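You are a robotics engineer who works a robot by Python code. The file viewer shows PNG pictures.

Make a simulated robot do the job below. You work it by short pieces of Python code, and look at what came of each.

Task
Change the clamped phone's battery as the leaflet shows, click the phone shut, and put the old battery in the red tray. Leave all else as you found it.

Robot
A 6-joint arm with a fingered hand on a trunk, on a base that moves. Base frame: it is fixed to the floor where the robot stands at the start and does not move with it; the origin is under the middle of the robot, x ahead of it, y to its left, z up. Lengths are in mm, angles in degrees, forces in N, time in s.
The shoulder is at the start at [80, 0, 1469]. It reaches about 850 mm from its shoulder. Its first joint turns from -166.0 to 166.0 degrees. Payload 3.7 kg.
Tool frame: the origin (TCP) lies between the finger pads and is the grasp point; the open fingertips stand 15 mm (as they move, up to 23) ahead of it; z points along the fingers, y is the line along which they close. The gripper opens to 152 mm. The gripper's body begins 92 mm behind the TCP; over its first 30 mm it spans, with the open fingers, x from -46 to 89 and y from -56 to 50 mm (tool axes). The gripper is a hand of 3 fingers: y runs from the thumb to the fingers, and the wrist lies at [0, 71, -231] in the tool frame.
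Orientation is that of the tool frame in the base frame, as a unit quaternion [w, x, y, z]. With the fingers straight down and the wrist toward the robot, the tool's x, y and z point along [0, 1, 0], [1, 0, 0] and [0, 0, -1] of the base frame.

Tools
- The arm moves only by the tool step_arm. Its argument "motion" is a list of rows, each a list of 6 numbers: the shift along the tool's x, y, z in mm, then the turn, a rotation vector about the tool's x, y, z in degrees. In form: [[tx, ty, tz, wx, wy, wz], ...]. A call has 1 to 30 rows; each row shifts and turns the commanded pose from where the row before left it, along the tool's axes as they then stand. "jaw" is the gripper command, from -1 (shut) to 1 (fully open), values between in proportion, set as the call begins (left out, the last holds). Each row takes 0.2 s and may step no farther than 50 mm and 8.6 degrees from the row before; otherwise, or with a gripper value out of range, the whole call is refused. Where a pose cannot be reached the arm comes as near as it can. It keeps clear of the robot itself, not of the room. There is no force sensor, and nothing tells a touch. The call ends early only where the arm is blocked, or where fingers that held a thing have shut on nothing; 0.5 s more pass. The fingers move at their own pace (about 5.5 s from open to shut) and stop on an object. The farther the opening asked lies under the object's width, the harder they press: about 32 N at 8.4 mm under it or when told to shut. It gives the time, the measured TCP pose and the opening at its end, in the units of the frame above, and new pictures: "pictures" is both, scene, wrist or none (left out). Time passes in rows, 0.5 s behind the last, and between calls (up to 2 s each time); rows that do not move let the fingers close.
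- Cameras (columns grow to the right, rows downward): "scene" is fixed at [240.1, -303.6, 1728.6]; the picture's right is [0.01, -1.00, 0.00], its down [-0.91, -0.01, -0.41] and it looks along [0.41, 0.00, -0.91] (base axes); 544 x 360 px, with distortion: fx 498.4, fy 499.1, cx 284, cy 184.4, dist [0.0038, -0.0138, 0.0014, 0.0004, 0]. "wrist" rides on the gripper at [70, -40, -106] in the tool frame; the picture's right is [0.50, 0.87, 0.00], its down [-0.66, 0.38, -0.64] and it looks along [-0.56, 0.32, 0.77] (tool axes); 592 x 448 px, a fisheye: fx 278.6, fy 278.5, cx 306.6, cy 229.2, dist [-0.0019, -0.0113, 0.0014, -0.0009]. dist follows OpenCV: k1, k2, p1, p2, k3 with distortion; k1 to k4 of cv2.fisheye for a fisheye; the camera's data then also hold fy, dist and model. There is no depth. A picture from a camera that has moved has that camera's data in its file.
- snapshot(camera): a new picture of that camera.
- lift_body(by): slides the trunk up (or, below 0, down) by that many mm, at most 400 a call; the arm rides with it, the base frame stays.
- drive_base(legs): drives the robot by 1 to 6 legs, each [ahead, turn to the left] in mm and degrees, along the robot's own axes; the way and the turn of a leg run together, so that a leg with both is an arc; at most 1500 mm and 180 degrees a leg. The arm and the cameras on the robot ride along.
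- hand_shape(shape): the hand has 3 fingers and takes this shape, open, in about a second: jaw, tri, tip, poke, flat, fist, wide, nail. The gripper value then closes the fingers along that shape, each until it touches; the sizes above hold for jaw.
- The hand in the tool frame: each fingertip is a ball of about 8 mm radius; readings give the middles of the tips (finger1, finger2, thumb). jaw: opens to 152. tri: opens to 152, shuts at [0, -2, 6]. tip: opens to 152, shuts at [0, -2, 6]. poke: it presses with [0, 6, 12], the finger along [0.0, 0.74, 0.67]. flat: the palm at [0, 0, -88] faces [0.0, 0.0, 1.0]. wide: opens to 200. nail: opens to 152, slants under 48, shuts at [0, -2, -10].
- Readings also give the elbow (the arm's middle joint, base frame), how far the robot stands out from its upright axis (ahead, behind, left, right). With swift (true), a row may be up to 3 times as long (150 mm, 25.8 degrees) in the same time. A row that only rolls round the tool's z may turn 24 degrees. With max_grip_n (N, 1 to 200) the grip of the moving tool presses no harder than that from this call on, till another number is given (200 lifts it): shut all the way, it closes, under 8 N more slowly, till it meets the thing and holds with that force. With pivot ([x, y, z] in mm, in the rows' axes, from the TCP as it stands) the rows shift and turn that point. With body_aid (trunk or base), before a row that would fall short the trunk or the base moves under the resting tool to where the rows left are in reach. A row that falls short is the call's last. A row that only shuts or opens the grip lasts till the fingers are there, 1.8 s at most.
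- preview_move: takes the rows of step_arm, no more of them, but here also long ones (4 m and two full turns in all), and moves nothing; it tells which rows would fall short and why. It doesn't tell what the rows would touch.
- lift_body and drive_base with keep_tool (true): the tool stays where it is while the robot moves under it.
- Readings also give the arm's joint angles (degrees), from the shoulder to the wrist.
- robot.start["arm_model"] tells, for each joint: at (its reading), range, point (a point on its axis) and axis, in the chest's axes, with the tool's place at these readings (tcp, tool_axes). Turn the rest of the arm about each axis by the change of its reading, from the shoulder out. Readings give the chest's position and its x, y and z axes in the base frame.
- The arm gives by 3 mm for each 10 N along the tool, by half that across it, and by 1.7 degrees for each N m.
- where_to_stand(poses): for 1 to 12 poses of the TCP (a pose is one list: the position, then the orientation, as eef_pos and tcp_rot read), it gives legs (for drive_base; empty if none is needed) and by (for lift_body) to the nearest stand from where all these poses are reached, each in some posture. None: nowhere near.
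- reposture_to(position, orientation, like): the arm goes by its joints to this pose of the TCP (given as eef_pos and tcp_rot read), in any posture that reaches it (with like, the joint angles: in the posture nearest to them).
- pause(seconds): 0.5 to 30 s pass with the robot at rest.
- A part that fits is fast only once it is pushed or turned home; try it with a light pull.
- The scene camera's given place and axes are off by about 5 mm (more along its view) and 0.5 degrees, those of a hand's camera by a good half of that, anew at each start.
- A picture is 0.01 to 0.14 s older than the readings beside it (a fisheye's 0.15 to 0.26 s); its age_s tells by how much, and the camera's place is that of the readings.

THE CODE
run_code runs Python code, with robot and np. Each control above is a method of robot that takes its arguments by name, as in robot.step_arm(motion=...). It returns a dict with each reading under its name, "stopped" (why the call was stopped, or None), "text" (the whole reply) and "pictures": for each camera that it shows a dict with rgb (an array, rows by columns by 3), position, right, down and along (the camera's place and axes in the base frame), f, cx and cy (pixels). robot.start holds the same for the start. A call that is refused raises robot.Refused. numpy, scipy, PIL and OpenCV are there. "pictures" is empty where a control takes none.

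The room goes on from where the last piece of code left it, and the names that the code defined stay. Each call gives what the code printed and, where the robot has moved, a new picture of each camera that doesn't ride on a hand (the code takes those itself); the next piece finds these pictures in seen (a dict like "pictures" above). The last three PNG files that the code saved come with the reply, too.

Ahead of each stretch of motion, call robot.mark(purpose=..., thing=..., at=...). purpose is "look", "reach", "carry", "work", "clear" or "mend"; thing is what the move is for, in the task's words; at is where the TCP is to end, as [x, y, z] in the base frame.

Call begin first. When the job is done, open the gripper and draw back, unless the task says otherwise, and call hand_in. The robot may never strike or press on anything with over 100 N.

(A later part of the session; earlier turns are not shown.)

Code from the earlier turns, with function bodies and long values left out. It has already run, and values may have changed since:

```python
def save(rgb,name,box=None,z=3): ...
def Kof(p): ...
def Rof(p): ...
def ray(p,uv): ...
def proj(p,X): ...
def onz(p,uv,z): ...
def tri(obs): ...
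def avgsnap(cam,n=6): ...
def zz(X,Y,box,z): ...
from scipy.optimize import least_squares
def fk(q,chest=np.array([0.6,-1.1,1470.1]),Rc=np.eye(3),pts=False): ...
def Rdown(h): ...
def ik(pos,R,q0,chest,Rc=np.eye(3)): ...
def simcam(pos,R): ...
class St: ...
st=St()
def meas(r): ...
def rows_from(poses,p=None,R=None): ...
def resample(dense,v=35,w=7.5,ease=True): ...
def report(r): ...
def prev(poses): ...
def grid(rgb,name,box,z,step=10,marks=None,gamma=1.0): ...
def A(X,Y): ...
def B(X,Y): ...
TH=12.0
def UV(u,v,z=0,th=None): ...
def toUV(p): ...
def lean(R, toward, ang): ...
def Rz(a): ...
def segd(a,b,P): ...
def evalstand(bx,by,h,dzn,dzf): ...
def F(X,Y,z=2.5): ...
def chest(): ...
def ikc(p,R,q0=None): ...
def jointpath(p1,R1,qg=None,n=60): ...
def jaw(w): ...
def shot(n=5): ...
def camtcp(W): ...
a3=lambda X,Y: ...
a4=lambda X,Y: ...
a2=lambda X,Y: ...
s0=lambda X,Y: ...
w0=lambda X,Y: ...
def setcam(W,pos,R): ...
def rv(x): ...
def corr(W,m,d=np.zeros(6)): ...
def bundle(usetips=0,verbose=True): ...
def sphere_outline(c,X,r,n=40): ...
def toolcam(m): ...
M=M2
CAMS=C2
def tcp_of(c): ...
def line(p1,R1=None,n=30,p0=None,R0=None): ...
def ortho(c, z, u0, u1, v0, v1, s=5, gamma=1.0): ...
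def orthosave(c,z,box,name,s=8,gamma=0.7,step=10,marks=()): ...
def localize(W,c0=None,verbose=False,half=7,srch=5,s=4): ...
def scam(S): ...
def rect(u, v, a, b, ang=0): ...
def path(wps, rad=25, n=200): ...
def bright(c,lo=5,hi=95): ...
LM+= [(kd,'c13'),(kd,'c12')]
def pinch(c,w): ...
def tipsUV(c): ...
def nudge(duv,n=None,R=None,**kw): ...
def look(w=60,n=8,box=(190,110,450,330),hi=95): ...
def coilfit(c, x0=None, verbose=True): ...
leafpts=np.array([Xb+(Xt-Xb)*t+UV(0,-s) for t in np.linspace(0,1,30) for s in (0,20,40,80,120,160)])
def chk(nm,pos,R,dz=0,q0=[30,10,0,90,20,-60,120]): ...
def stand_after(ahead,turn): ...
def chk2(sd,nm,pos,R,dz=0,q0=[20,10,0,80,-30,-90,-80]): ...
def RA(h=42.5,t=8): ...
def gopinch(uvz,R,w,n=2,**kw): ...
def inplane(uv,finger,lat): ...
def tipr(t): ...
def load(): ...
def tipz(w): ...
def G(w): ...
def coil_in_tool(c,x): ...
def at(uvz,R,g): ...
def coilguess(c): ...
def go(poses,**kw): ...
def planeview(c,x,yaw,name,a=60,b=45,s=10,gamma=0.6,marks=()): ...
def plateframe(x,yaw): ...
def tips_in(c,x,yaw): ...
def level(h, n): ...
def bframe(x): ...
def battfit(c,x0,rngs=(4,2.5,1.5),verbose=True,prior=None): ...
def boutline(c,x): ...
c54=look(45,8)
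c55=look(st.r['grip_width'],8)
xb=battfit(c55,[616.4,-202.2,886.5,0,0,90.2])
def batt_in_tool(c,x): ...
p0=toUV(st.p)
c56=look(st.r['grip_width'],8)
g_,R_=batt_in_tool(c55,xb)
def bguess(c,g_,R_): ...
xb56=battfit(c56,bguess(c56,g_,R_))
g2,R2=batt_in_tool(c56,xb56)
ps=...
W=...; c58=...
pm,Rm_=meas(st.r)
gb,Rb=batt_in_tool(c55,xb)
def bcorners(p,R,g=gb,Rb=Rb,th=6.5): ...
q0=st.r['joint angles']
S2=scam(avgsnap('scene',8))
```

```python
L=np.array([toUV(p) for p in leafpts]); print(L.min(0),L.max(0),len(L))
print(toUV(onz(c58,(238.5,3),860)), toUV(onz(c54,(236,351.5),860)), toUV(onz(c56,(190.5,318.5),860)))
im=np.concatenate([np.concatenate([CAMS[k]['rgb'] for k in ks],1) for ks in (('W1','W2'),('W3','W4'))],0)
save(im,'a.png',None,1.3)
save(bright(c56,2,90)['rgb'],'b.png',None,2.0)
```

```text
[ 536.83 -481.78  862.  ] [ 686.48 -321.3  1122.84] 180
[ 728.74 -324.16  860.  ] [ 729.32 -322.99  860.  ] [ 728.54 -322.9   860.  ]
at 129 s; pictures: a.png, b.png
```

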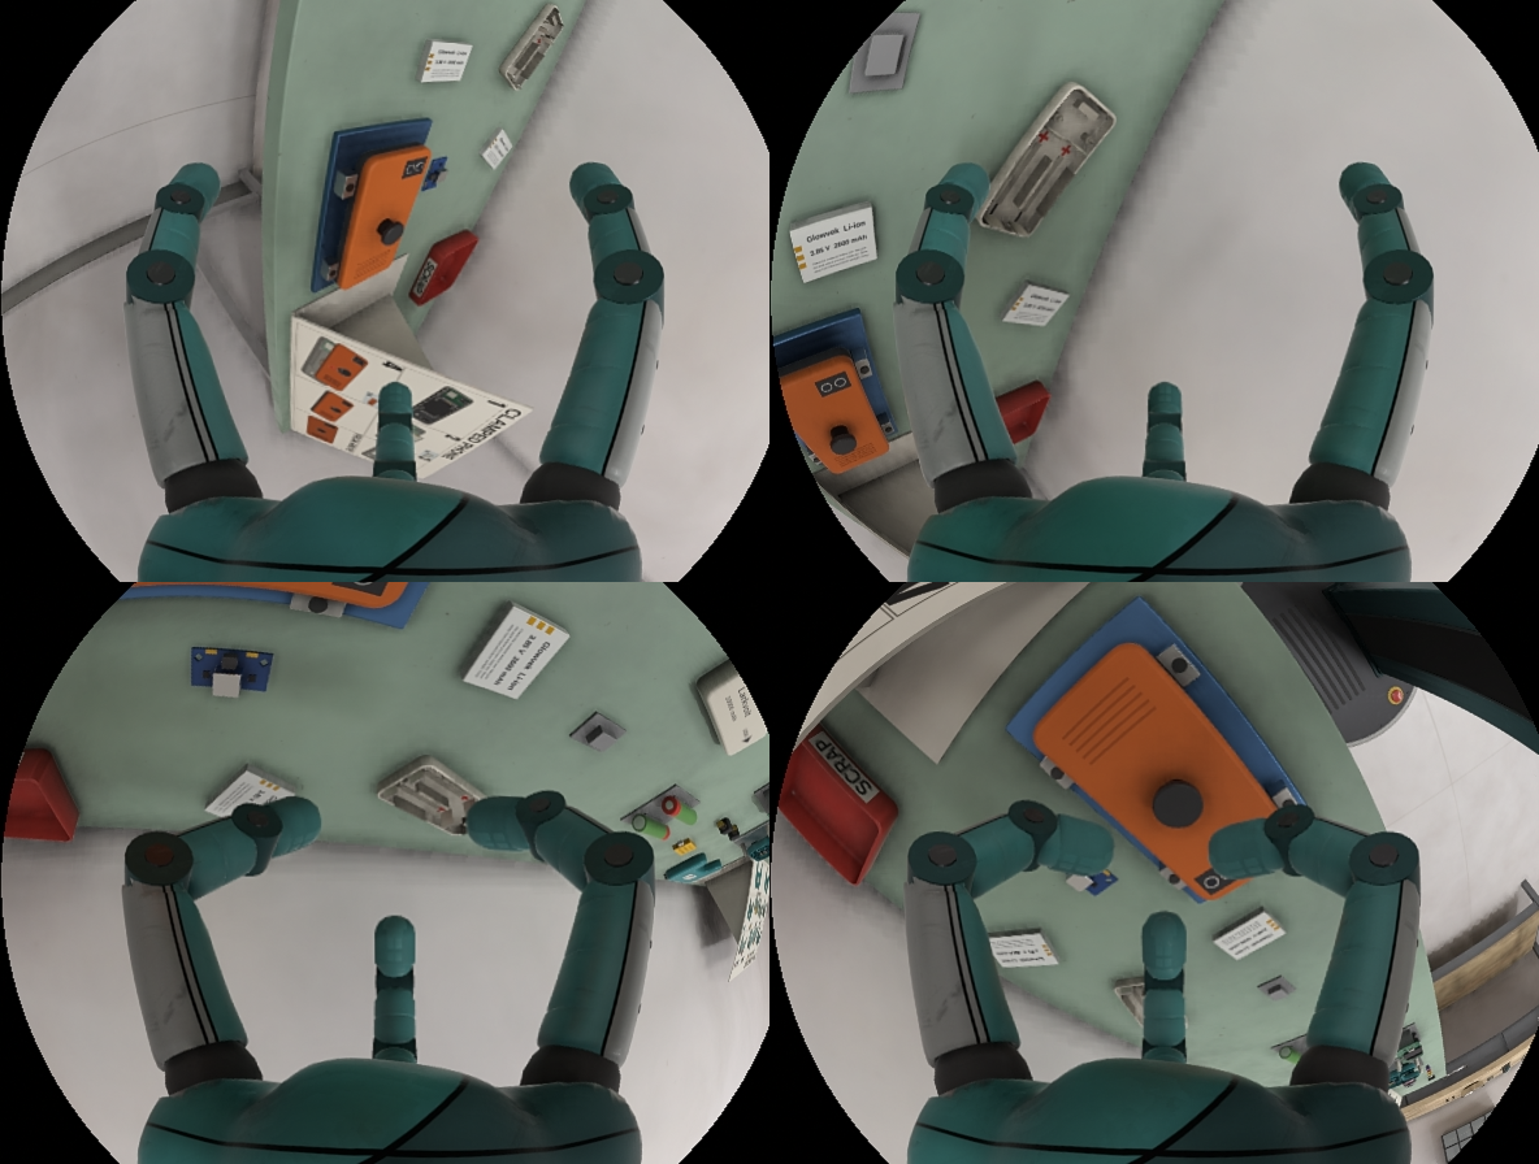

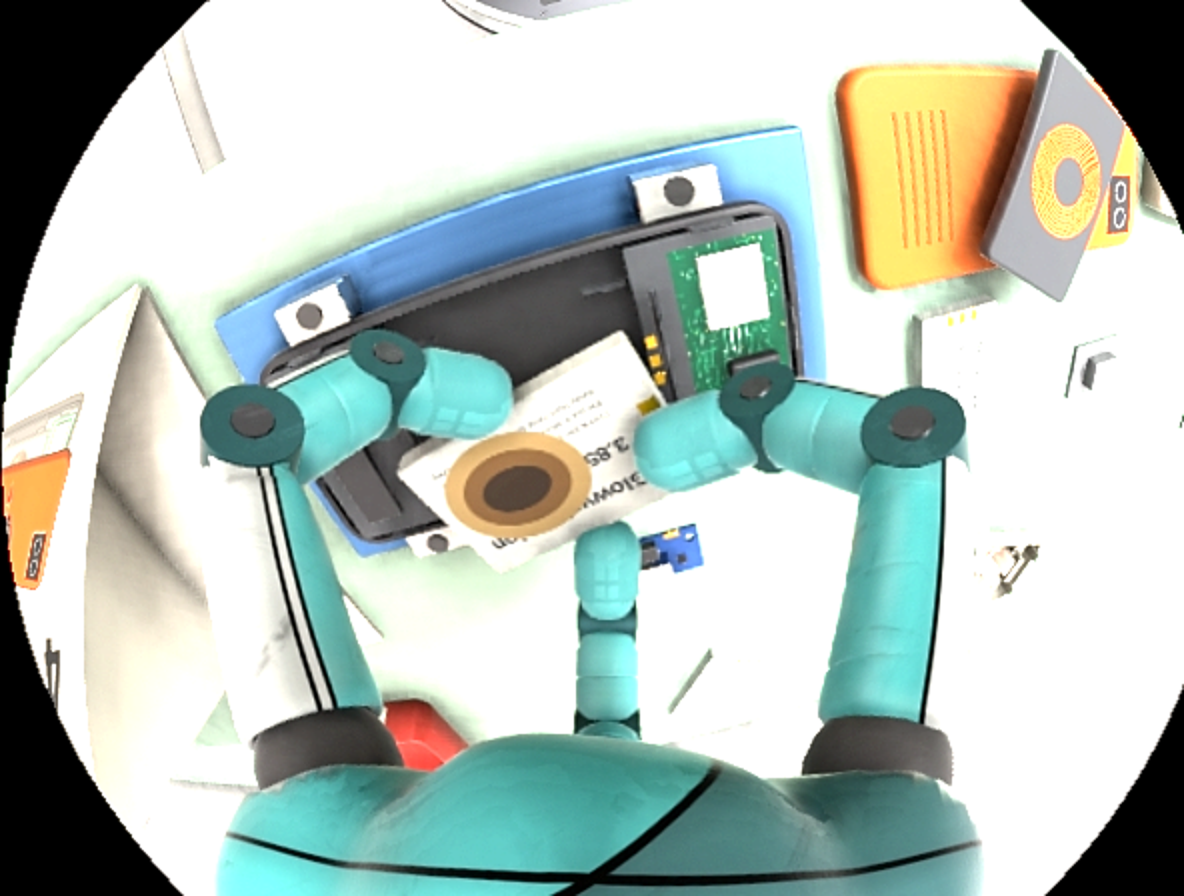

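```python
RT=lean(Rdown(120),122,14); st.off=np.array([0.6,-1.5,0.])
pT=UV(834,-398,888)-RT@gb-st.off; print(toUV(pT),bcorners(pT+st.off,RT).round().tolist())
u_,v_,z_=toUV(pT)
ps=path([(UV(812,-270,930),RT,28),(UV(u_,v_+8,918),RT,28),(pT,RT,10)],rad=22)
q=st.r['joint angles']
for i,(p,R) in enumerate(ps):
    q=chk(str(i),p,R,0,q); b=bcorners(p+st.off,R); print('    ',toUV(p).round(),b[np.argmin(b[:,2])].round())
t=robot.preview_move(motion=rows_from(ps))['text']; print(t)
if t.startswith('every'):
    go(ps); W=shot(6); c59=corr(W,M); save(W['rgb'],'a.png',None,2.0)
```

```text
[ 818.22 -395.22  881.45] [[798.0, -415.0, 878.0], [809.0, -372.0, 868.0], [861.0, -428.0, 896.0], [873.0, -385.0, 885.0]]
0 [  13.   39.    0.   89.  -43.  -96. -130.] 0.0 leaf fore/hand/cam 220 188 90 cam uv [ 707. -250. 1049.] wrist [ 737. -108. 1157.]
     [ 777. -211.  943.] [ 770. -186.  931.]
1 [  15.   41.    0.   83.  -43.  -91. -130.] 0.0 leaf fore/hand/cam 206 181 86 cam uv [ 723. -271. 1047.] wrist [ 750. -125. 1150.]
     [ 790. -233.  938.] [ 782. -209.  926.]
2 [  16.   43.    0.   77.  -43.  -86. -130.] 0.0 leaf fore/hand/cam 193 176 90 cam uv [ 738. -291. 1044.] wrist [ 763. -141. 1142.]
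     [ 803. -255.  933.] [ 795. -232.  920.]
3 [  18.   45.    0.   71.  -43.  -81. -131.] 0.0 leaf fore/hand/cam 177 165 95 cam uv [ 748. -314. 1041.] wrist [ 771. -162. 1136.]
     [ 812. -280.  929.] [ 803. -256.  916.]
4 [  21.   47.    0.   67.  -42.  -78. -131.] 0.0 leaf fore/hand/cam 155 149 98 cam uv [ 751. -340. 1038.] wrist [ 774. -188. 1133.]
     [ 814. -305.  926.] [ 805. -282.  913.]
5 [  24.   49.    0.   62.  -41.  -74. -131.] 0.0 leaf fore/hand/cam 133 133 100 cam uv [ 752. -366. 1036.] wrist [ 775. -214. 1130.]
     [ 815. -331.  924.] [ 806. -308.  910.]
6 [  26.   51.    0.   57.  -40.  -71. -130.] 0.0 leaf fore/hand/cam 111 118 103 cam uv [ 753. -392. 1033.] wrist [ 776. -240. 1128.]
     [ 817. -357.  921.] [ 808. -334.  908.]
7 [  28.   53.    0.   50.  -40.  -66. -129.] 0.0 leaf fore/hand/cam 94 108 107 cam uv [ 754. -415. 1028.] wrist [ 778. -262. 1122.]
     [ 818. -380.  916.] [ 809. -357.  902.]
8 [  29.   54.    0.   46.  -40.  -63. -128.] 0.0 leaf fore/hand/cam 88 105 114 cam uv [ 755. -424. 1017.] wrist [ 778. -272. 1111.]
     [ 818. -390.  905.] [ 809. -367.  891.]
9 [  29.   55.    0.   43.  -41.  -61. -126.] 0.0 leaf fore/hand/cam 88 105 118 cam uv [ 755. -427. 1007.] wrist [ 778. -275. 1102.]
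     [ 818. -392.  895.] [ 809. -369.  882.]
10 [  29.   55.    0.   40.  -42.  -59. -124.] 0.0 leaf fore/hand/cam 88 106 122 cam uv [ 755. -429.  998.] wrist [ 778. -277. 1093.]
     [ 818. -394.  886.] [ 809. -371.  872.]
11 [  30.   55.    0.   39.  -42.  -58. -123.] 0.0 leaf fore/hand/cam 88 107 124 cam uv [ 755. -430.  993.] wrist [ 778. -278. 1088.]
     [ 818. -395.  881.] [ 809. -372.  868.]
every row is in reach
fingertips at the last pose, as now bent (base frame): [[865.0, -213.0, 893.0], [899.0, -185.0, 884.0], [899.0, -242.0, 895.0]]
t 131.5 stop None | pos [ 882.9 -216.   885.3] err [0.4 0.5 3.9] roterr(base) [ 0.1   0.31 -0.24] w 45.0 tips [[14.5, 7.3, -17.3], [-29.3, 16.4, -8.6], [-0.3, -33.0, -6.3]] q [29.4, 56.8, 0.0, 36.2, -42.8, -57.7, -122.4] chest [194.1, 14.4, 1270.3]
chest tilt [-0.0015, 0.0005, 1.0]
at 131 s; pictures: scene, a.png
```

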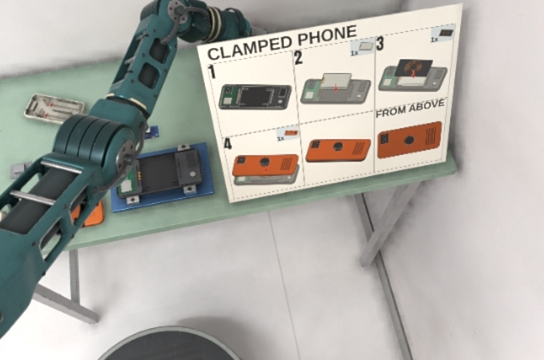

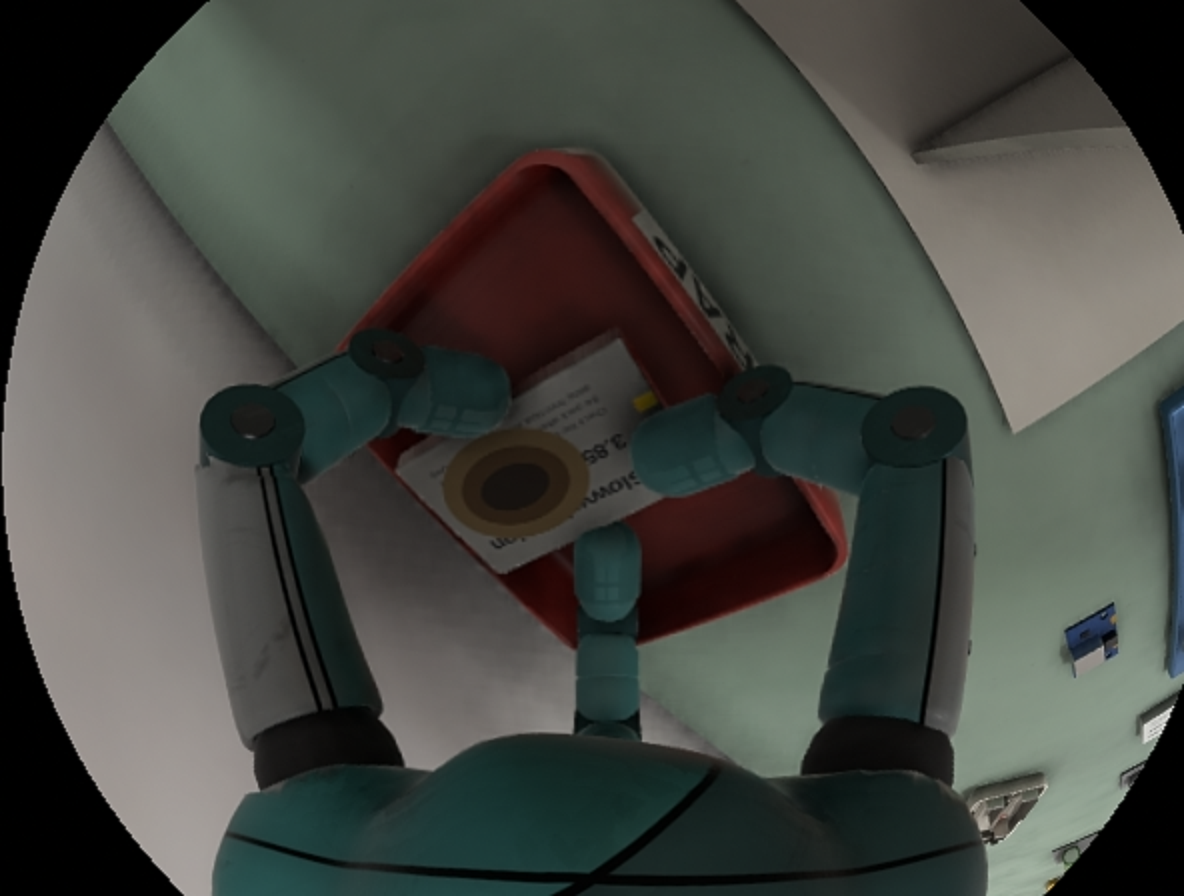

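```python
W=shot(10); c59=localize(W); print({k:W[k] for k in ('position',)})
grid(bright(c59,2,97)['rgb'],'a.png',(150,60,450,340),4,20,gamma=0.7)
orthosave(bright(c59,2,97),887,(760,920,-490,-300),'b.png',5,0.7)
orthosave(bright(c59,2,97),861,(700,920,-490,-300),'c.png',5,0.7)
print(tipsUV(c59).round(1), bcorners(c59['tcp'],c59['Rt']).round(1))
```

```text
landmarks 5 median px 0.18 corr [ 1.51 -0.94  0.03  0.05 -0.01  0.8 ]
true tcp [ 883.87 -216.58  885.22] uv [ 819.53 -395.61  885.22] off [ 1.36 -0.11  3.77] roff [0.21 0.26 0.49]
{'position': array([ 828.5, -263.5,  997.2])}
[[ 802.1 -389.6  900.2]
 [ 841.6 -369.3  889.9]
 [ 829.5 -424.5  899.1]] [[ 799.1 -414.   882.2]
 [ 810.  -371.   871.8]
 [ 862.7 -426.   899.4]
 [ 873.7 -383.   889. ]]
at 131 s; pictures: a.png, b.png, c.png
```

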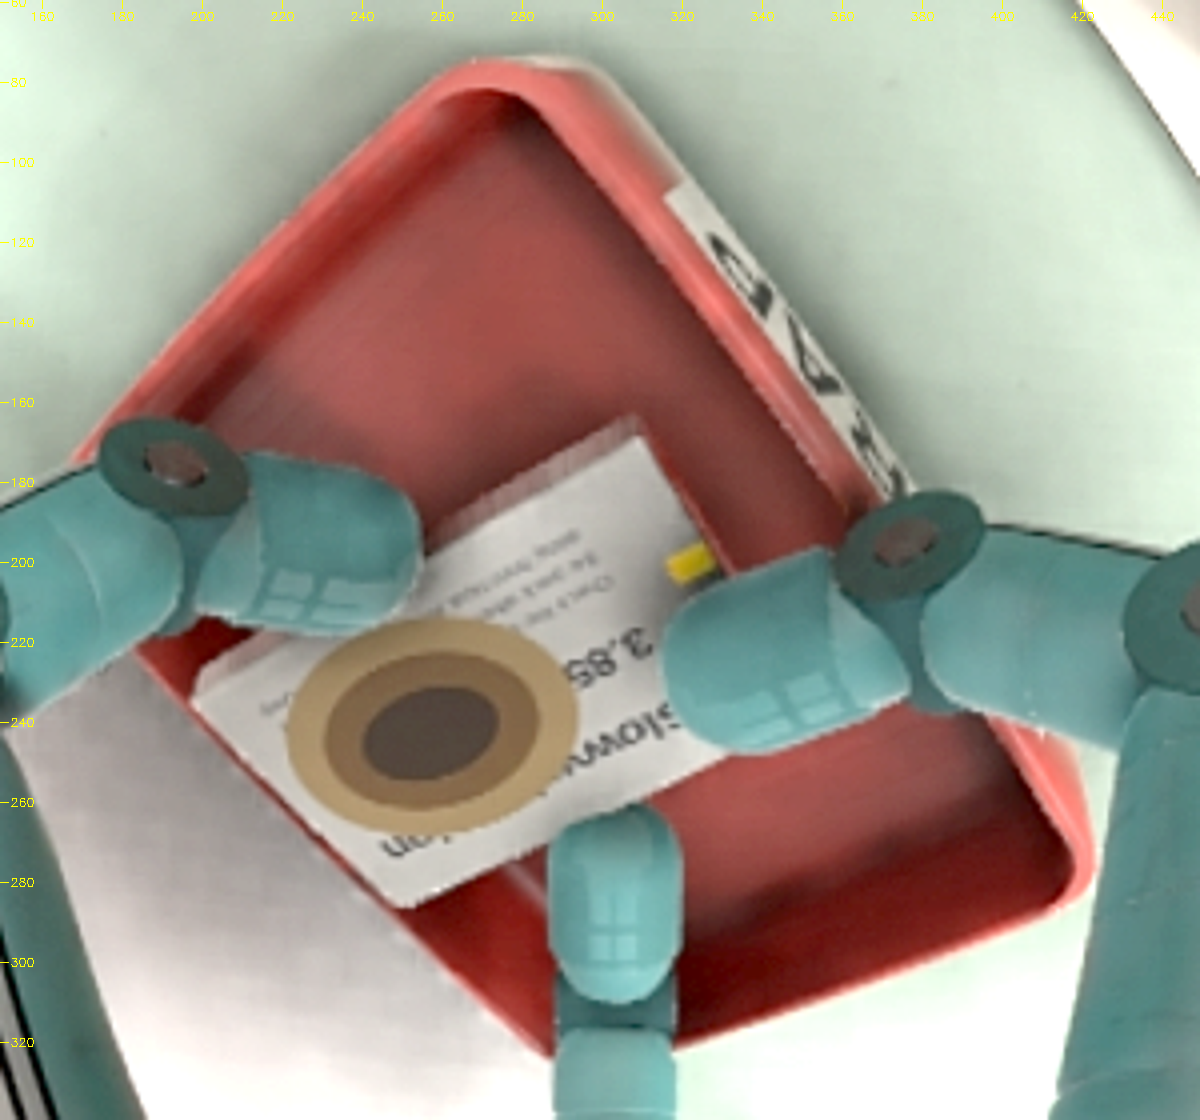

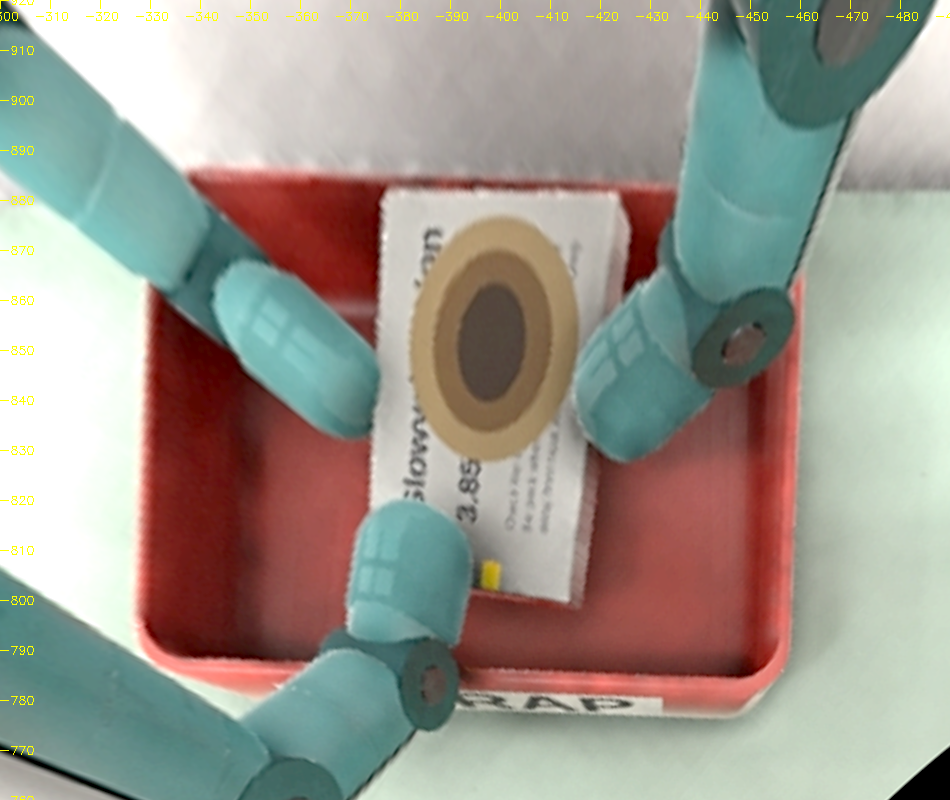

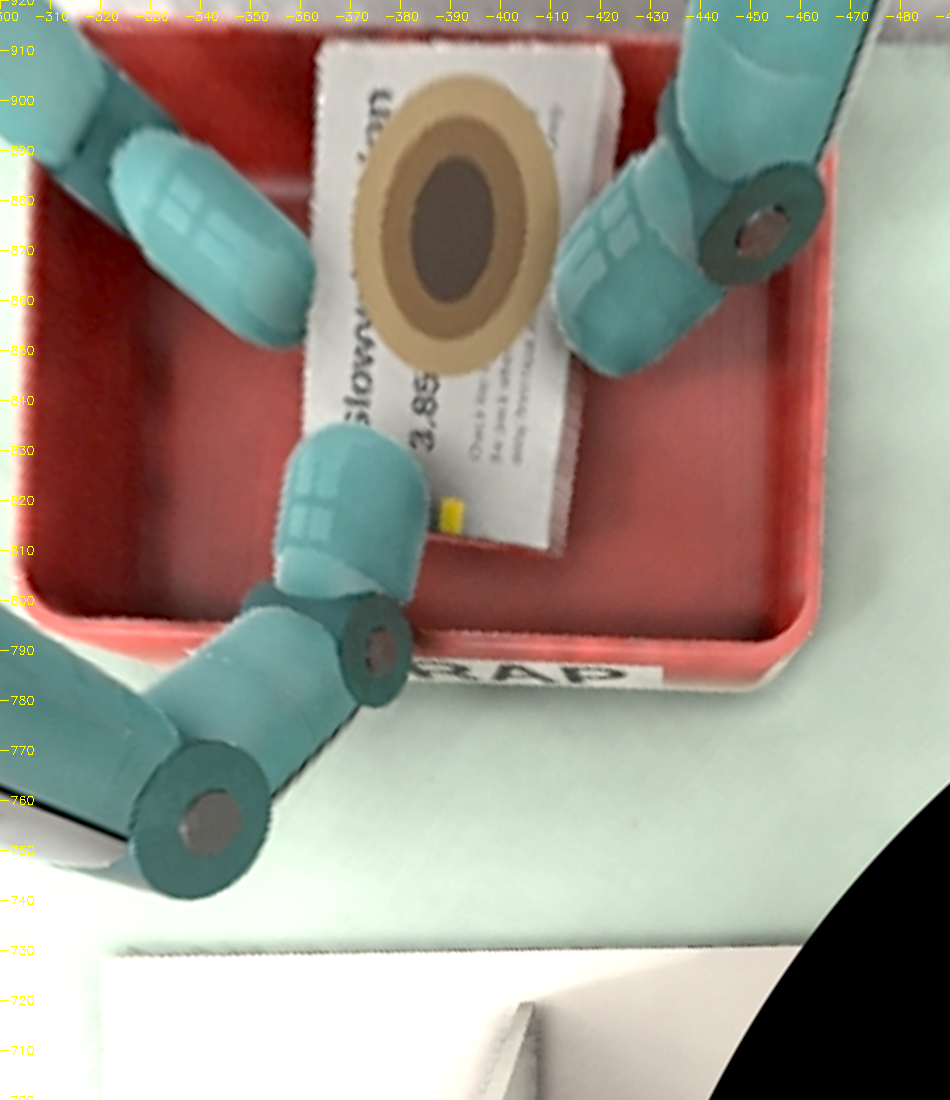

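```python
print([(w,round(float(tipz(w)),2)) for w in (20,30,40,48,51,54,56,58,60,62,66,70)])
gp=np.array([-14.25,-8.3,-7.75])
RB=RA(102.3)
q=st.r['joint angles']
for z in (900,885,869):
    for t in (8,4,0):
        R=RA(102.3,t); p=UV(837.8,-166.5,z)-R@gp; chk('b2 %d %d'%(z,t),p,R,0,q)
for k in ('W3','W4','c12','c13'):
    print(k,battfit(CAMS[k],[837.8,-166.5,866.3,0,0,150.4],prior=[.003,.003,3,3,3,.003],verbose=False))
print(battfit(c56,[837.8,-166.5,866.3,0,0,150.4],prior=[.003,.003,3,3,3,.003],verbose=False))
```

```text
[(20, -10.0), (30, -9.82), (40, -9.64), (48, -9.5), (51, -7.62), (54, -5.75), (56, -4.5), (58, -3.25), (60, -2.0), (62, -0.67), (66, 2.0), (70, 4.67)]
b2 900 8 [  11.   63.    0.   31.  -37.  -93. -103.] 0.0 leaf fore/hand/cam 239 263 172 cam uv [ 766. -206. 1005.] wrist [ 850. -103. 1128.]
b2 900 4 [  10.   57.    0.   44.  -38.  -96. -105.] 0.0 leaf fore/hand/cam 245 263 172 cam uv [ 760. -202. 1002.] wrist [ 837.  -95. 1126.]
b2 900 0 [  10.   52.    0.   52.  -40.  -97. -105.] 0.0 leaf fore/hand/cam 250 262 172 cam uv [ 754. -199.  998.] wrist [ 823.  -88. 1123.]
b2 885 8 [  11.   64.    0.   25.  -37.  -90. -100.] 0.0 leaf fore/hand/cam 239 267 178 cam uv [ 766. -206.  990.] wrist [ 850. -103. 1113.]
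b2 885 4 [  10.   57.    0.   41.  -38.  -94. -103.] 0.0 leaf fore/hand/cam 245 266 177 cam uv [ 760. -202.  987.] wrist [ 837.  -95. 1111.]
b2 885 0 [  10.   52.    0.   50.  -40.  -95. -103.] 0.0 leaf fore/hand/cam 251 266 177 cam uv [ 754. -199.  983.] wrist [ 823.  -88. 1108.]
b2 869 8 [ 11.  67.   0.  13. -37. -83. -95.] 0.9 leaf fore/hand/cam 239 270 184 cam uv [ 766. -206.  974.] wrist [ 849. -103. 1097.]
b2 869 4 [  10.   57.    0.   37.  -38.  -91. -100.] 0.0 leaf fore/hand/cam 246 270 183 cam uv [ 760. -202.  971.] wrist [ 837.  -95. 1095.]
b2 869 0 [  10.   52.    0.   47.  -40.  -92. -101.] 0.0 leaf fore/hand/cam 251 270 183 cam uv [ 754. -199.  967.] wrist [ 823.  -88. 1092.]
W3 [ 838.53 -166.21  866.31   -0.06   -0.04  149.6 ]
W4 [ 838.47 -165.84  866.29   -0.68    0.48  149.7 ]
c12 [ 838.98 -166.4   866.29   -0.73   -0.02  149.17]
c13 [ 838.71 -166.01  866.29   -0.81    0.22  149.91]
[ 838.83 -166.03  866.28   -0.55    0.17  149.54]
at 131 s; pictures: none, as the robot has not moved
```

```python
def tipsat(p,R,w):
    r_=w/2+8; return np.array([toUV(p+R@np.array([r_*np.cos(a),r_*np.sin(a),tipz(w)])) for a in np.radians([30,150,270])])
print(toUV(tri([(c58,(166.5,60)),(c59,(418,278))])[0]) if False else '')
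cb=c59['tcp']+c59['Rt']@gb; print(toUV(cb))
for a in (0,3,5,6):
  for dz in (4,7,10):
    R=lean(RT,12,a); p=cb+UV(-3,0,dz)-R@gb; q=ikc(p,R); P=fk(q[0],*chest(),True)
    print(a,dz,q[0].round(),round(q[1],1),round(segd(P[4],P[5],leafpts)),'f1',tipsat(p,R,51)[0].round(),tipsat(p,R,56)[0].round(),bcorners(p,R).round().tolist())
```

```text
[ 835.07 -396.69  891.71]
0 4 [  30.   55.    0.   40.  -42.  -59. -125.] 0.0 86 f1 [ 783. -387.  892.] [ 781. -388.  889.] [[796.0, -414.0, 886.0], [807.0, -371.0, 876.0], [859.0, -426.0, 904.0], [871.0, -383.0, 893.0]]
0 7 [  30.   55.    0.   41.  -41.  -59. -125.] 0.0 85 f1 [ 783. -387.  895.] [ 781. -388.  892.] [[796.0, -414.0, 889.0], [807.0, -371.0, 879.0], [859.0, -426.0, 907.0], [871.0, -383.0, 896.0]]
0 10 [  30.   55.    0.   42.  -41.  -60. -126.] 0.0 85 f1 [ 783. -387.  898.] [ 781. -388.  895.] [[796.0, -414.0, 892.0], [807.0, -371.0, 882.0], [859.0, -426.0, 910.0], [871.0, -383.0, 899.0]]
3 4 [  29.   59.    0.   32.  -44.  -58. -123.] 0.0 88 f1 [ 783. -387.  895.] [ 781. -388.  892.] [[796.0, -414.0, 888.0], [806.0, -371.0, 877.0], [860.0, -426.0, 902.0], [871.0, -383.0, 891.0]]
3 7 [  29.   59.    0.   33.  -43.  -59. -124.] 0.0 87 f1 [ 783. -387.  898.] [ 781. -388.  895.] [[796.0, -414.0, 891.0], [806.0, -371.0, 880.0], [860.0, -426.0, 905.0], [871.0, -383.0, 894.0]]
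3 10 [  29.   59.    0.   34.  -43.  -59. -125.] 0.0 87 f1 [ 783. -387.  901.] [ 781. -388.  898.] [[796.0, -414.0, 894.0], [806.0, -371.0, 883.0], [860.0, -426.0, 908.0], [871.0, -383.0, 897.0]]
5 4 [  29.   63.    0.   23.  -46.  -56. -121.] 0.0 89 f1 [ 783. -387.  897.] [ 781. -388.  893.] [[795.0, -414.0, 889.0], [806.0, -371.0, 878.0], [860.0, -426.0, 901.0], [870.0, -383.0, 890.0]]
5 7 [  29.   63.    0.   25.  -45.  -57. -122.] 0.0 89 f1 [ 783. -387.  900.] [ 781. -388.  896.] [[795.0, -414.0, 892.0], [806.0, -371.0, 881.0], [860.0, -426.0, 904.0], [870.0, -383.0, 893.0]]
5 10 [  29.   63.    0.   27.  -45.  -58. -123.] 0.0 88 f1 [ 783. -387.  903.] [ 781. -388.  899.] [[795.0, -414.0, 895.0], [806.0, -371.0, 884.0], [860.0, -426.0, 907.0], [870.0, -383.0, 896.0]]
6 4 [  29.   68.    0.   13.  -49.  -53. -116.] 0.5 89 f1 [ 783. -387.  897.] [ 781. -388.  894.] [[795.0, -414.0, 890.0], [805.0, -371.0, 878.0], [860.0, -426.0, 901.0], [870.0, -383.0, 889.0]]
6 7 [  29.   67.    0.   16.  -48.  -55. -118.] 0.0 89 f1 [ 783. -387.  900.] [ 781. -388.  897.] [[795.0, -414.0, 893.0], [805.0, -371.0, 881.0], [860.0, -426.0, 904.0], [870.0, -383.0, 892.0]]
6 10 [  29.   66.    0.   20.  -47.  -56. -120.] 0.0 89 f1 [ 783. -387.  903.] [ 781. -388.  900.] [[795.0, -414.0, 896.0], [805.0, -371.0, 884.0], [860.0, -426.0, 907.0], [870.0, -383.0, 895.0]]
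at 131 s; pictures: none, as the robot has not moved
```

```python
R=lean(RT,12,4); p=cb+UV(-3,0,6.5)-R@gb-np.array([1.,-0.5,0])
robot.mark(purpose='clear',thing='old battery',at=p.round(1).tolist())
ps=line(p,R,3)[1:]+[(p,R)]*2
go(ps,jaw=jaw(57))
W=shot(6); c60=localize(W); grid(bright(c60,2,97)['rgb'],'a.png',(150,60,450,340),4,20,gamma=0.7)
```

```text
t 132.8 stop None | pos [ 880.3 -216.4  893.5] err [0.8 0.3 0.7] roterr(base) [ 0.02 -0.2   0.26] w 54.9 tips [[29.1, 16.8, -5.0], [-32.0, 18.1, -4.7], [0.0, -36.3, -4.7]] q [28.8, 60.3, 0.0, 30.9, -43.9, -58.7, -123.5] chest [194.6, 13.2, 1269.4]
chest tilt [-0.0001, 0.0001, 1.0]
landmarks 9 median px 0.33 corr [-3.24 -2.17 -0.82 -0.09  0.04 -0.08]
true tcp [ 880.37 -217.89  894.27] uv [ 815.83 -396.17  894.27] off [ 0.83 -1.21  1.51] roff [-0.04 -0.13  0.09]
at 133 s; pictures: scene, a.png
```

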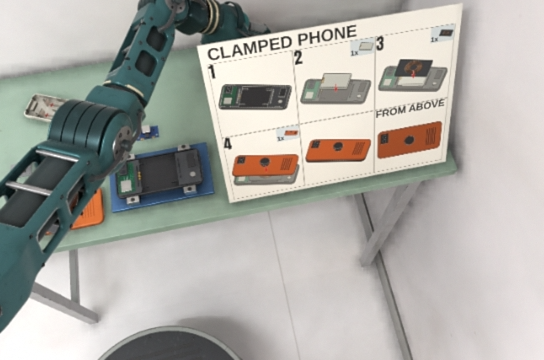

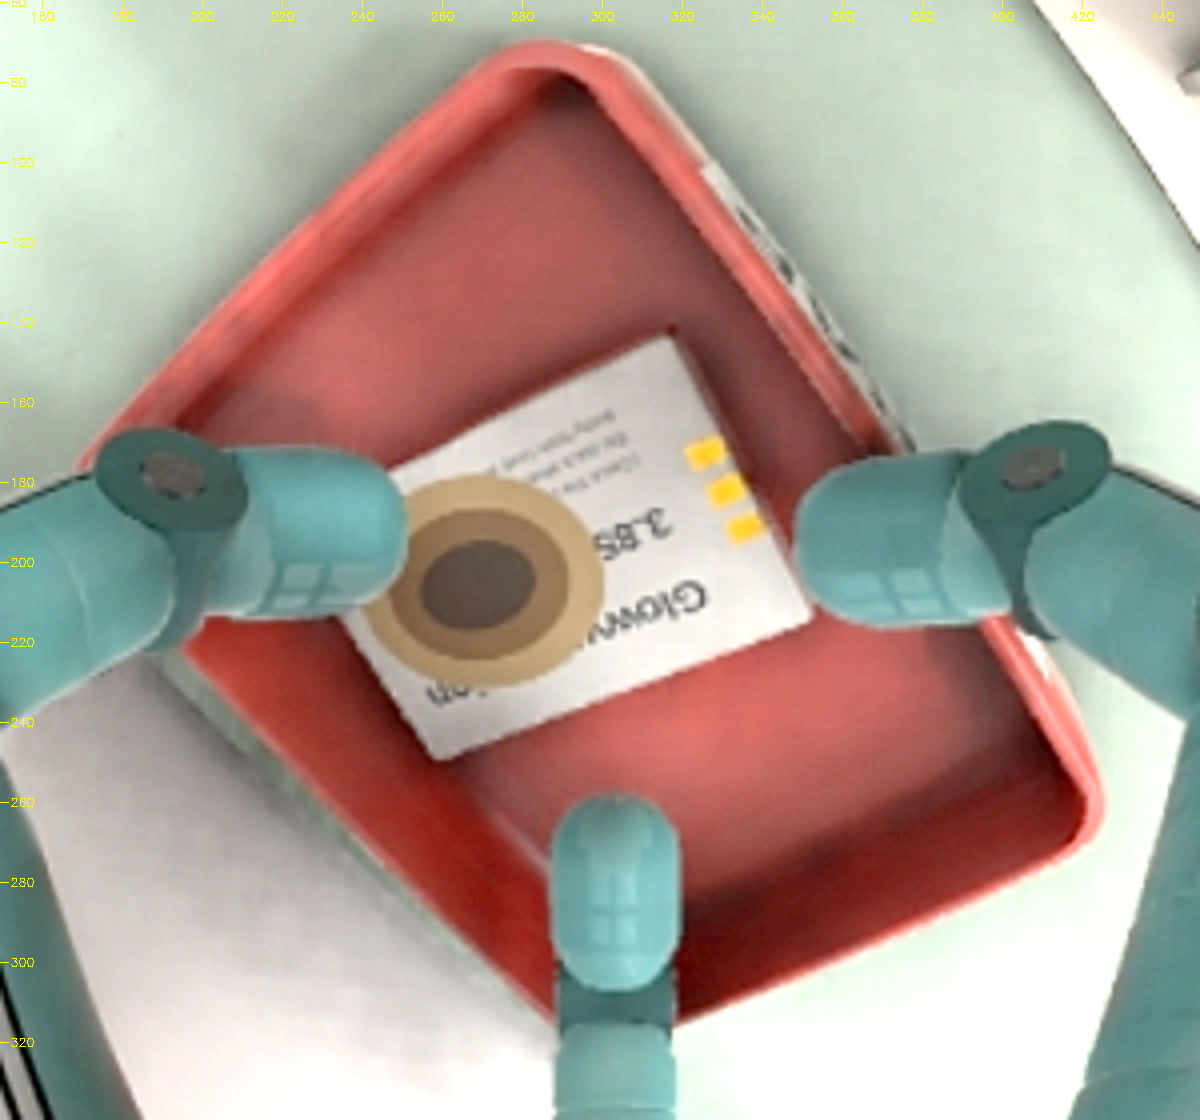

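```python
RB=RA(101.4,6); st.off=np.array([0.6,-0.5,0.8])
pB=UV(838.7,-166.1,869.5)-RB@gp-st.off; u_,v_,z_=toUV(pB); print(u_,v_,z_)
robot.mark(purpose='reach',thing='new battery',at=pB.round(1).tolist())
p0=toUV(st.p)
ps=path([(UV(p0[0]+1,p0[1]+12,912),st.R,14),(UV(818,-280,912),lean(Rdown(116),100,9),34),(UV(u_,v_-8,898),RB,30),(UV(u_,v_,z_+17),RB,9)],rad=22)
q=st.r['joint angles']
for i,(p,R) in enumerate(ps):
    q=chk(str(i),p,R,0,q); print('    ',tipsat(p,R,57).round().tolist())
t=robot.preview_move(motion=rows_from(ps+[(pB,RB)]))['text']; print(t)
if t.startswith('every'):
    go(ps); c61=look(57,8); xn=battfit(c61,[838.7,-166.1,866.3,0,0,149.6]); xn=battfit(c61,[838.7,-166.1,866.3,0,0,149.6],prior=[.003,.003,.003,3,3,.003])
```

```text
823.4352393969946 -156.67102527277424 862.7162197741255
0 [  29.   59.    0.   35.  -43.  -61. -125.] 0.0 leaf fore/hand/cam 91 115 119 cam uv [ 760. -426. 1014.] wrist [ 790. -274. 1107.]
     [[780.0, -383.0, 900.0], [840.0, -364.0, 896.0], [827.0, -424.0, 910.0]]
1 [  28.   57.    0.   41.  -42.  -65. -128.] 0.0 leaf fore/hand/cam 98 119 114 cam uv [ 761. -415. 1025.] wrist [ 791. -263. 1118.]
     [[780.0, -372.0, 911.0], [840.0, -353.0, 907.0], [828.0, -413.0, 921.0]]
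2 [  25.   55.    0.   47.  -42.  -71. -128.] 0.0 leaf fore/hand/cam 119 133 113 cam uv [ 761. -388. 1027.] wrist [ 794. -238. 1123.]
     [[781.0, -343.0, 914.0], [842.0, -325.0, 910.0], [827.0, -385.0, 923.0]]
3 [  22.   53.    0.   51.  -42.  -76. -127.] 0.0 leaf fore/hand/cam 143 151 112 cam uv [ 761. -357. 1027.] wrist [ 798. -211. 1126.]
     [[782.0, -311.0, 914.0], [843.0, -294.0, 911.0], [827.0, -354.0, 922.0]]
4 [  20.   52.    0.   54.  -42.  -81. -125.] 0.0 leaf fore/hand/cam 166 170 113 cam uv [ 760. -327. 1026.] wrist [ 801. -184. 1128.]
     [[783.0, -278.0, 914.0], [844.0, -263.0, 911.0], [827.0, -323.0, 921.0]]
5 [  17.   53.    0.   53.  -42.  -85. -121.] 0.0 leaf fore/hand/cam 186 191 117 cam uv [ 761. -299. 1023.] wrist [ 811. -163. 1130.]
     [[784.0, -247.0, 913.0], [846.0, -235.0, 910.0], [826.0, -294.0, 917.0]]
6 [  15.   55.    0.   49.  -41.  -89. -116.] 0.0 leaf fore/hand/cam 202 211 127 cam uv [ 762. -273. 1018.] wrist [ 821. -145. 1131.]
     [[787.0, -217.0, 911.0], [849.0, -209.0, 907.0], [826.0, -267.0, 912.0]]
7 [  13.   57.    0.   45.  -40.  -92. -111.] 0.0 leaf fore/hand/cam 217 230 142 cam uv [ 762. -247. 1014.] wrist [ 832. -128. 1132.]
     [[789.0, -188.0, 908.0], [852.0, -183.0, 904.0], [825.0, -240.0, 907.0]]
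8 [  12.   59.    0.   40.  -39.  -95. -107.] 0.0 leaf fore/hand/cam 231 249 159 cam uv [ 763. -221. 1009.] wrist [ 841. -112. 1131.]
     [[791.0, -159.0, 906.0], [854.0, -158.0, 901.0], [824.0, -213.0, 902.0]]
9 [  11.   60.    0.   36.  -37.  -95. -103.] 0.0 leaf fore/hand/cam 238 261 171 cam uv [ 763. -207. 1001.] wrist [ 845. -104. 1124.]
     [[793.0, -144.0, 899.0], [855.0, -144.0, 893.0], [823.0, -199.0, 893.0]]
10 [  10.   60.    0.   35.  -37.  -94. -102.] 0.0 leaf fore/hand/cam 241 266 176 cam uv [ 763. -203.  993.] wrist [ 845. -100. 1117.]
     [[793.0, -140.0, 891.0], [855.0, -141.0, 886.0], [823.0, -195.0, 886.0]]
11 [  10.   60.    0.   34.  -37.  -93. -101.] 0.0 leaf fore/hand/cam 243 268 179 cam uv [ 763. -202.  989.] wrist [ 845.  -98. 1113.]
     [[793.0, -138.0, 887.0], [855.0, -139.0, 882.0], [823.0, -193.0, 882.0]]
every row is in reach
fingertips at the last pose, as now bent (base frame): [[806.0, 30.0, 869.0], [866.0, 44.0, 863.0], [846.0, -17.0, 863.0]]
t 135.8 stop None | pos [837.7  20.8 878.8] err [-0.3  2.8 -0.9] roterr(base) [ 0.25  0.29 -0.03] w 58.0 tips [[32.7, 18.2, -3.8], [-31.2, 18.8, -4.3], [0.3, -35.8, -4.5]] q [10.2, 60.5, 0.0, 32.7, -37.2, -92.6, -100.7] chest [194.8, 13.1, 1269.4]
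chest tilt [0.0001, 0.0001, 1.0]
landmarks 23 median px 0.61 corr [-1.74 -2.53  0.97  0.01 -0.15  0.14]
true tcp [836.52  16.36 878.83] uv [ 821.64 -157.92  878.83] off [-1.5  -1.59 -0.89] roff [0.22 0.13 0.  ]
pinch [ 837.61 -167.37  880.71] tips [[789.7, -139.7, 886.6], [853.3, -139.6, 881.3], [821.3, -193.9, 881.3]]
battery u,v,z,tilt,yaw [ 837.11 -166.41  867.49   -1.08   -0.05  149.37] n 73 med 0.07
battery u,v,z,tilt,yaw [ 837.12 -166.42  867.5    -1.03   -0.    149.4 ] n 73 med 0.07
at 136 s; pictures: scene, a.png, b.png
```

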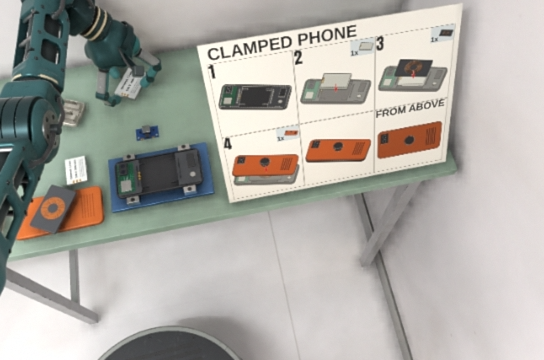

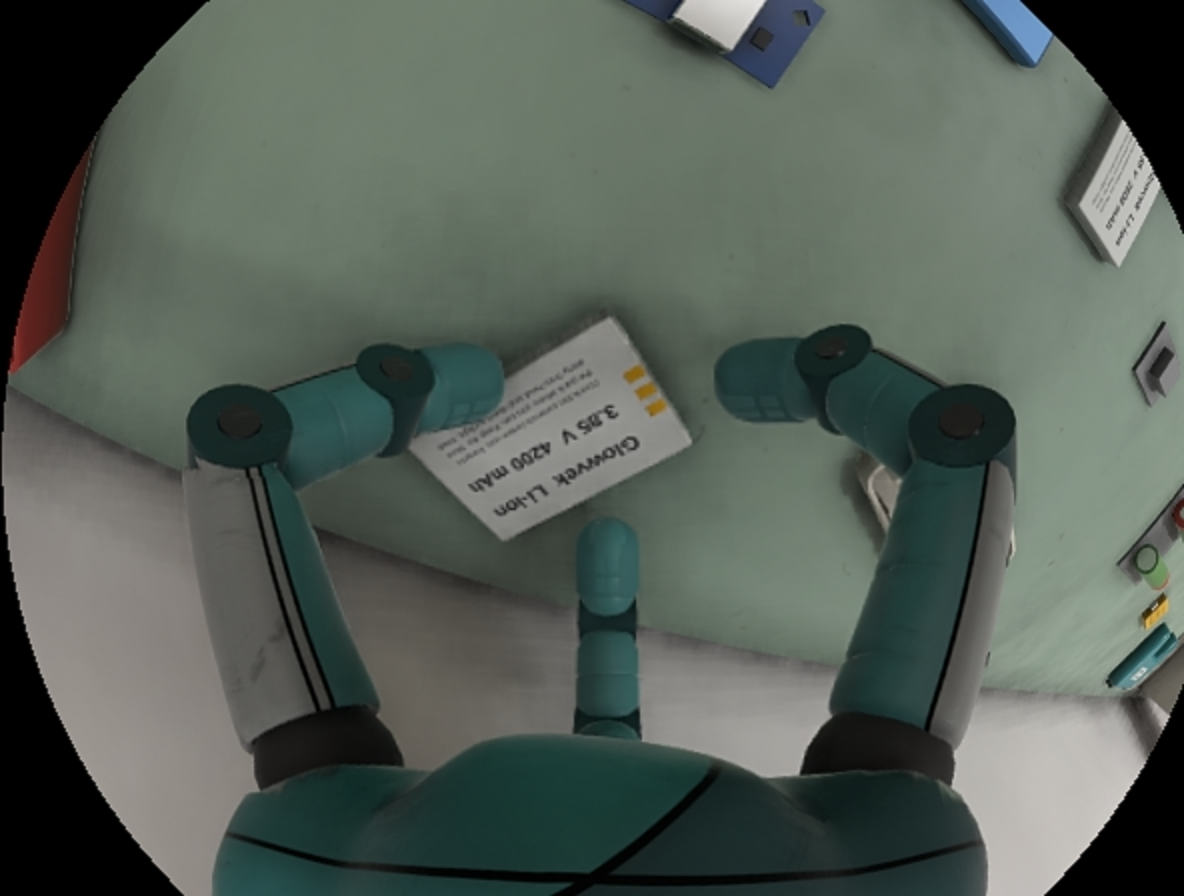

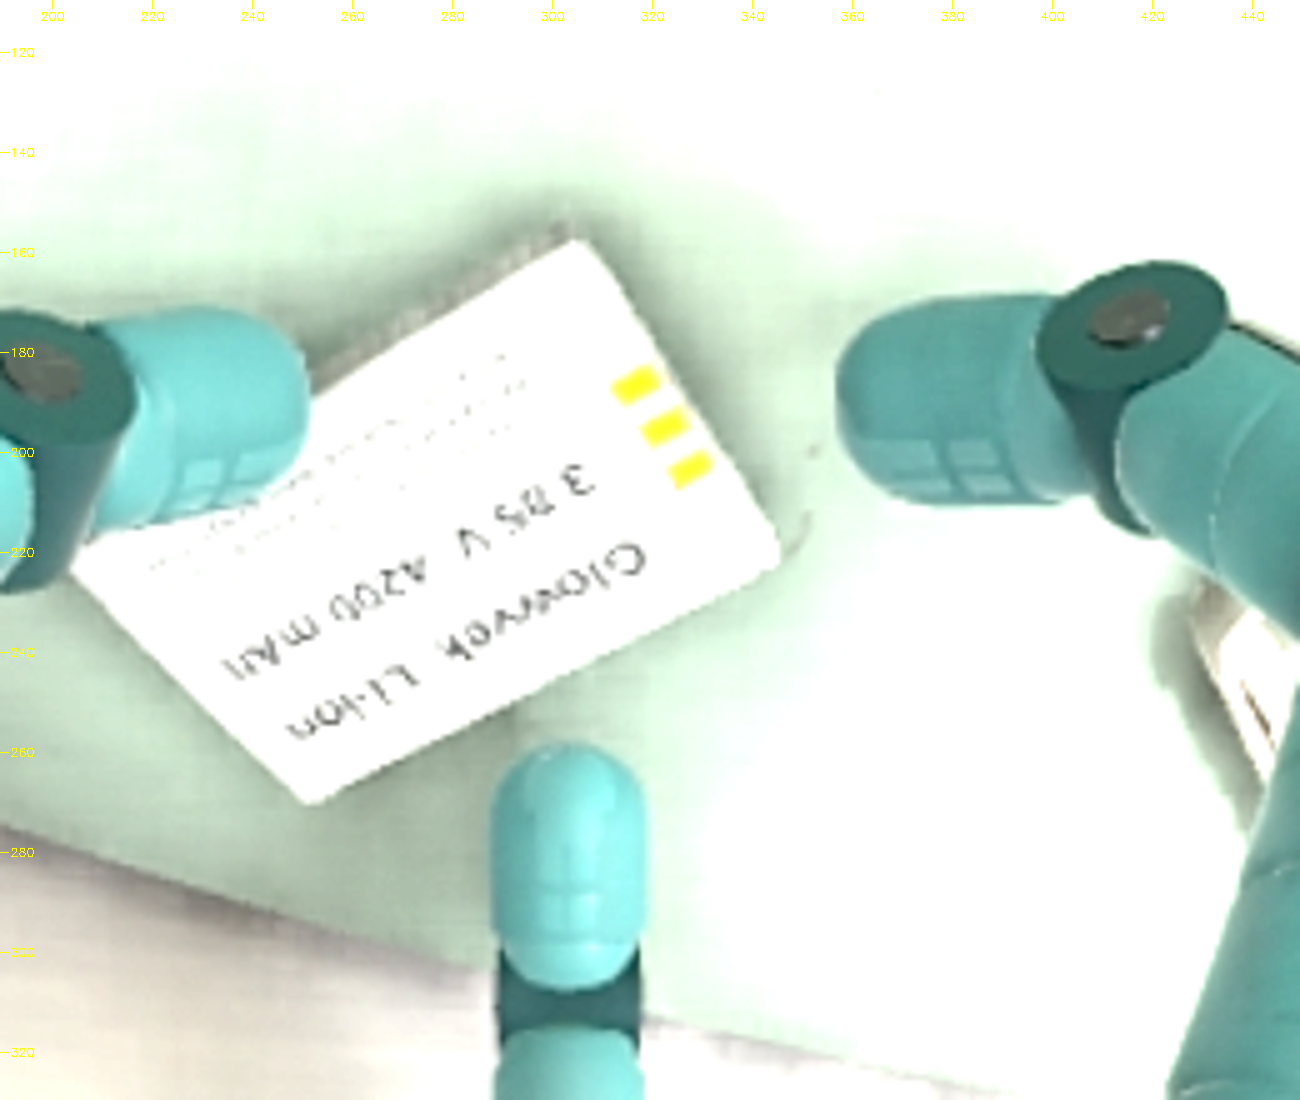

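```python
LM_all=list(LM)
def near_b2(X): q=toUV(X); return np.hypot(q[0]-838,q[1]+166)<55
LM=[l for l in LM if not near_b2(l[0])]; print(len(LM_all),len(LM))
nudge((0.8,-0.2,-11.5),n=3)
c62=look(57,8); xn=battfit(c62,[837.1,-166.4,867,0,0,149.4],prior=[.003,.003,.003,1,1,.003])
def tips_b(c,x):
    Rm,o=bframe(x); return np.array([Rm.T@(c['tcp']+c['Rt']@np.array(t)-o) for t in c['r']['fingertips']]).round(1)
print(tips_b(c62,xn))
```

```text
56 45
t 136.8 stop None | pos [838.3  18.5 867.5] err [-0.5  0.6 -0.7] roterr(base) [0.16 0.16 0.08] w 57.4 tips [[32.7, 18.2, -3.8], [-31.2, 18.8, -4.3], [0.3, -35.8, -4.5]] q [10.2, 61.8, 0.0, 27.4, -37.2, -89.3, -98.3] chest [194.3, 12.9, 1269.4]
chest tilt [-0.0003, -0.0001, 1.0]
landmarks 10 median px 0.57 corr [-1.56 -3.39  1.1  -0.03  0.11 -0.08]
true tcp [838.15  14.87 867.91] uv [ 822.93 -159.71  867.91] off [-0.68 -3.05 -0.3 ] roff [ 0.02  0.28 -0.15]
pinch [ 838.89 -169.2   869.77] tips [[791.0, -141.4, 875.8], [854.7, -141.5, 870.2], [822.5, -195.7, 870.5]]
battery u,v,z,tilt,yaw [ 837.36 -166.77  866.75   -1.07    0.09  149.37] n 75 med 0.09
[[ 52.7   1.9   9.4]
 [ -2.1 -30.5   4. ]
 [ -2.   32.5   3.2]]
at 137 s; pictures: scene, a.png, b.png
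```

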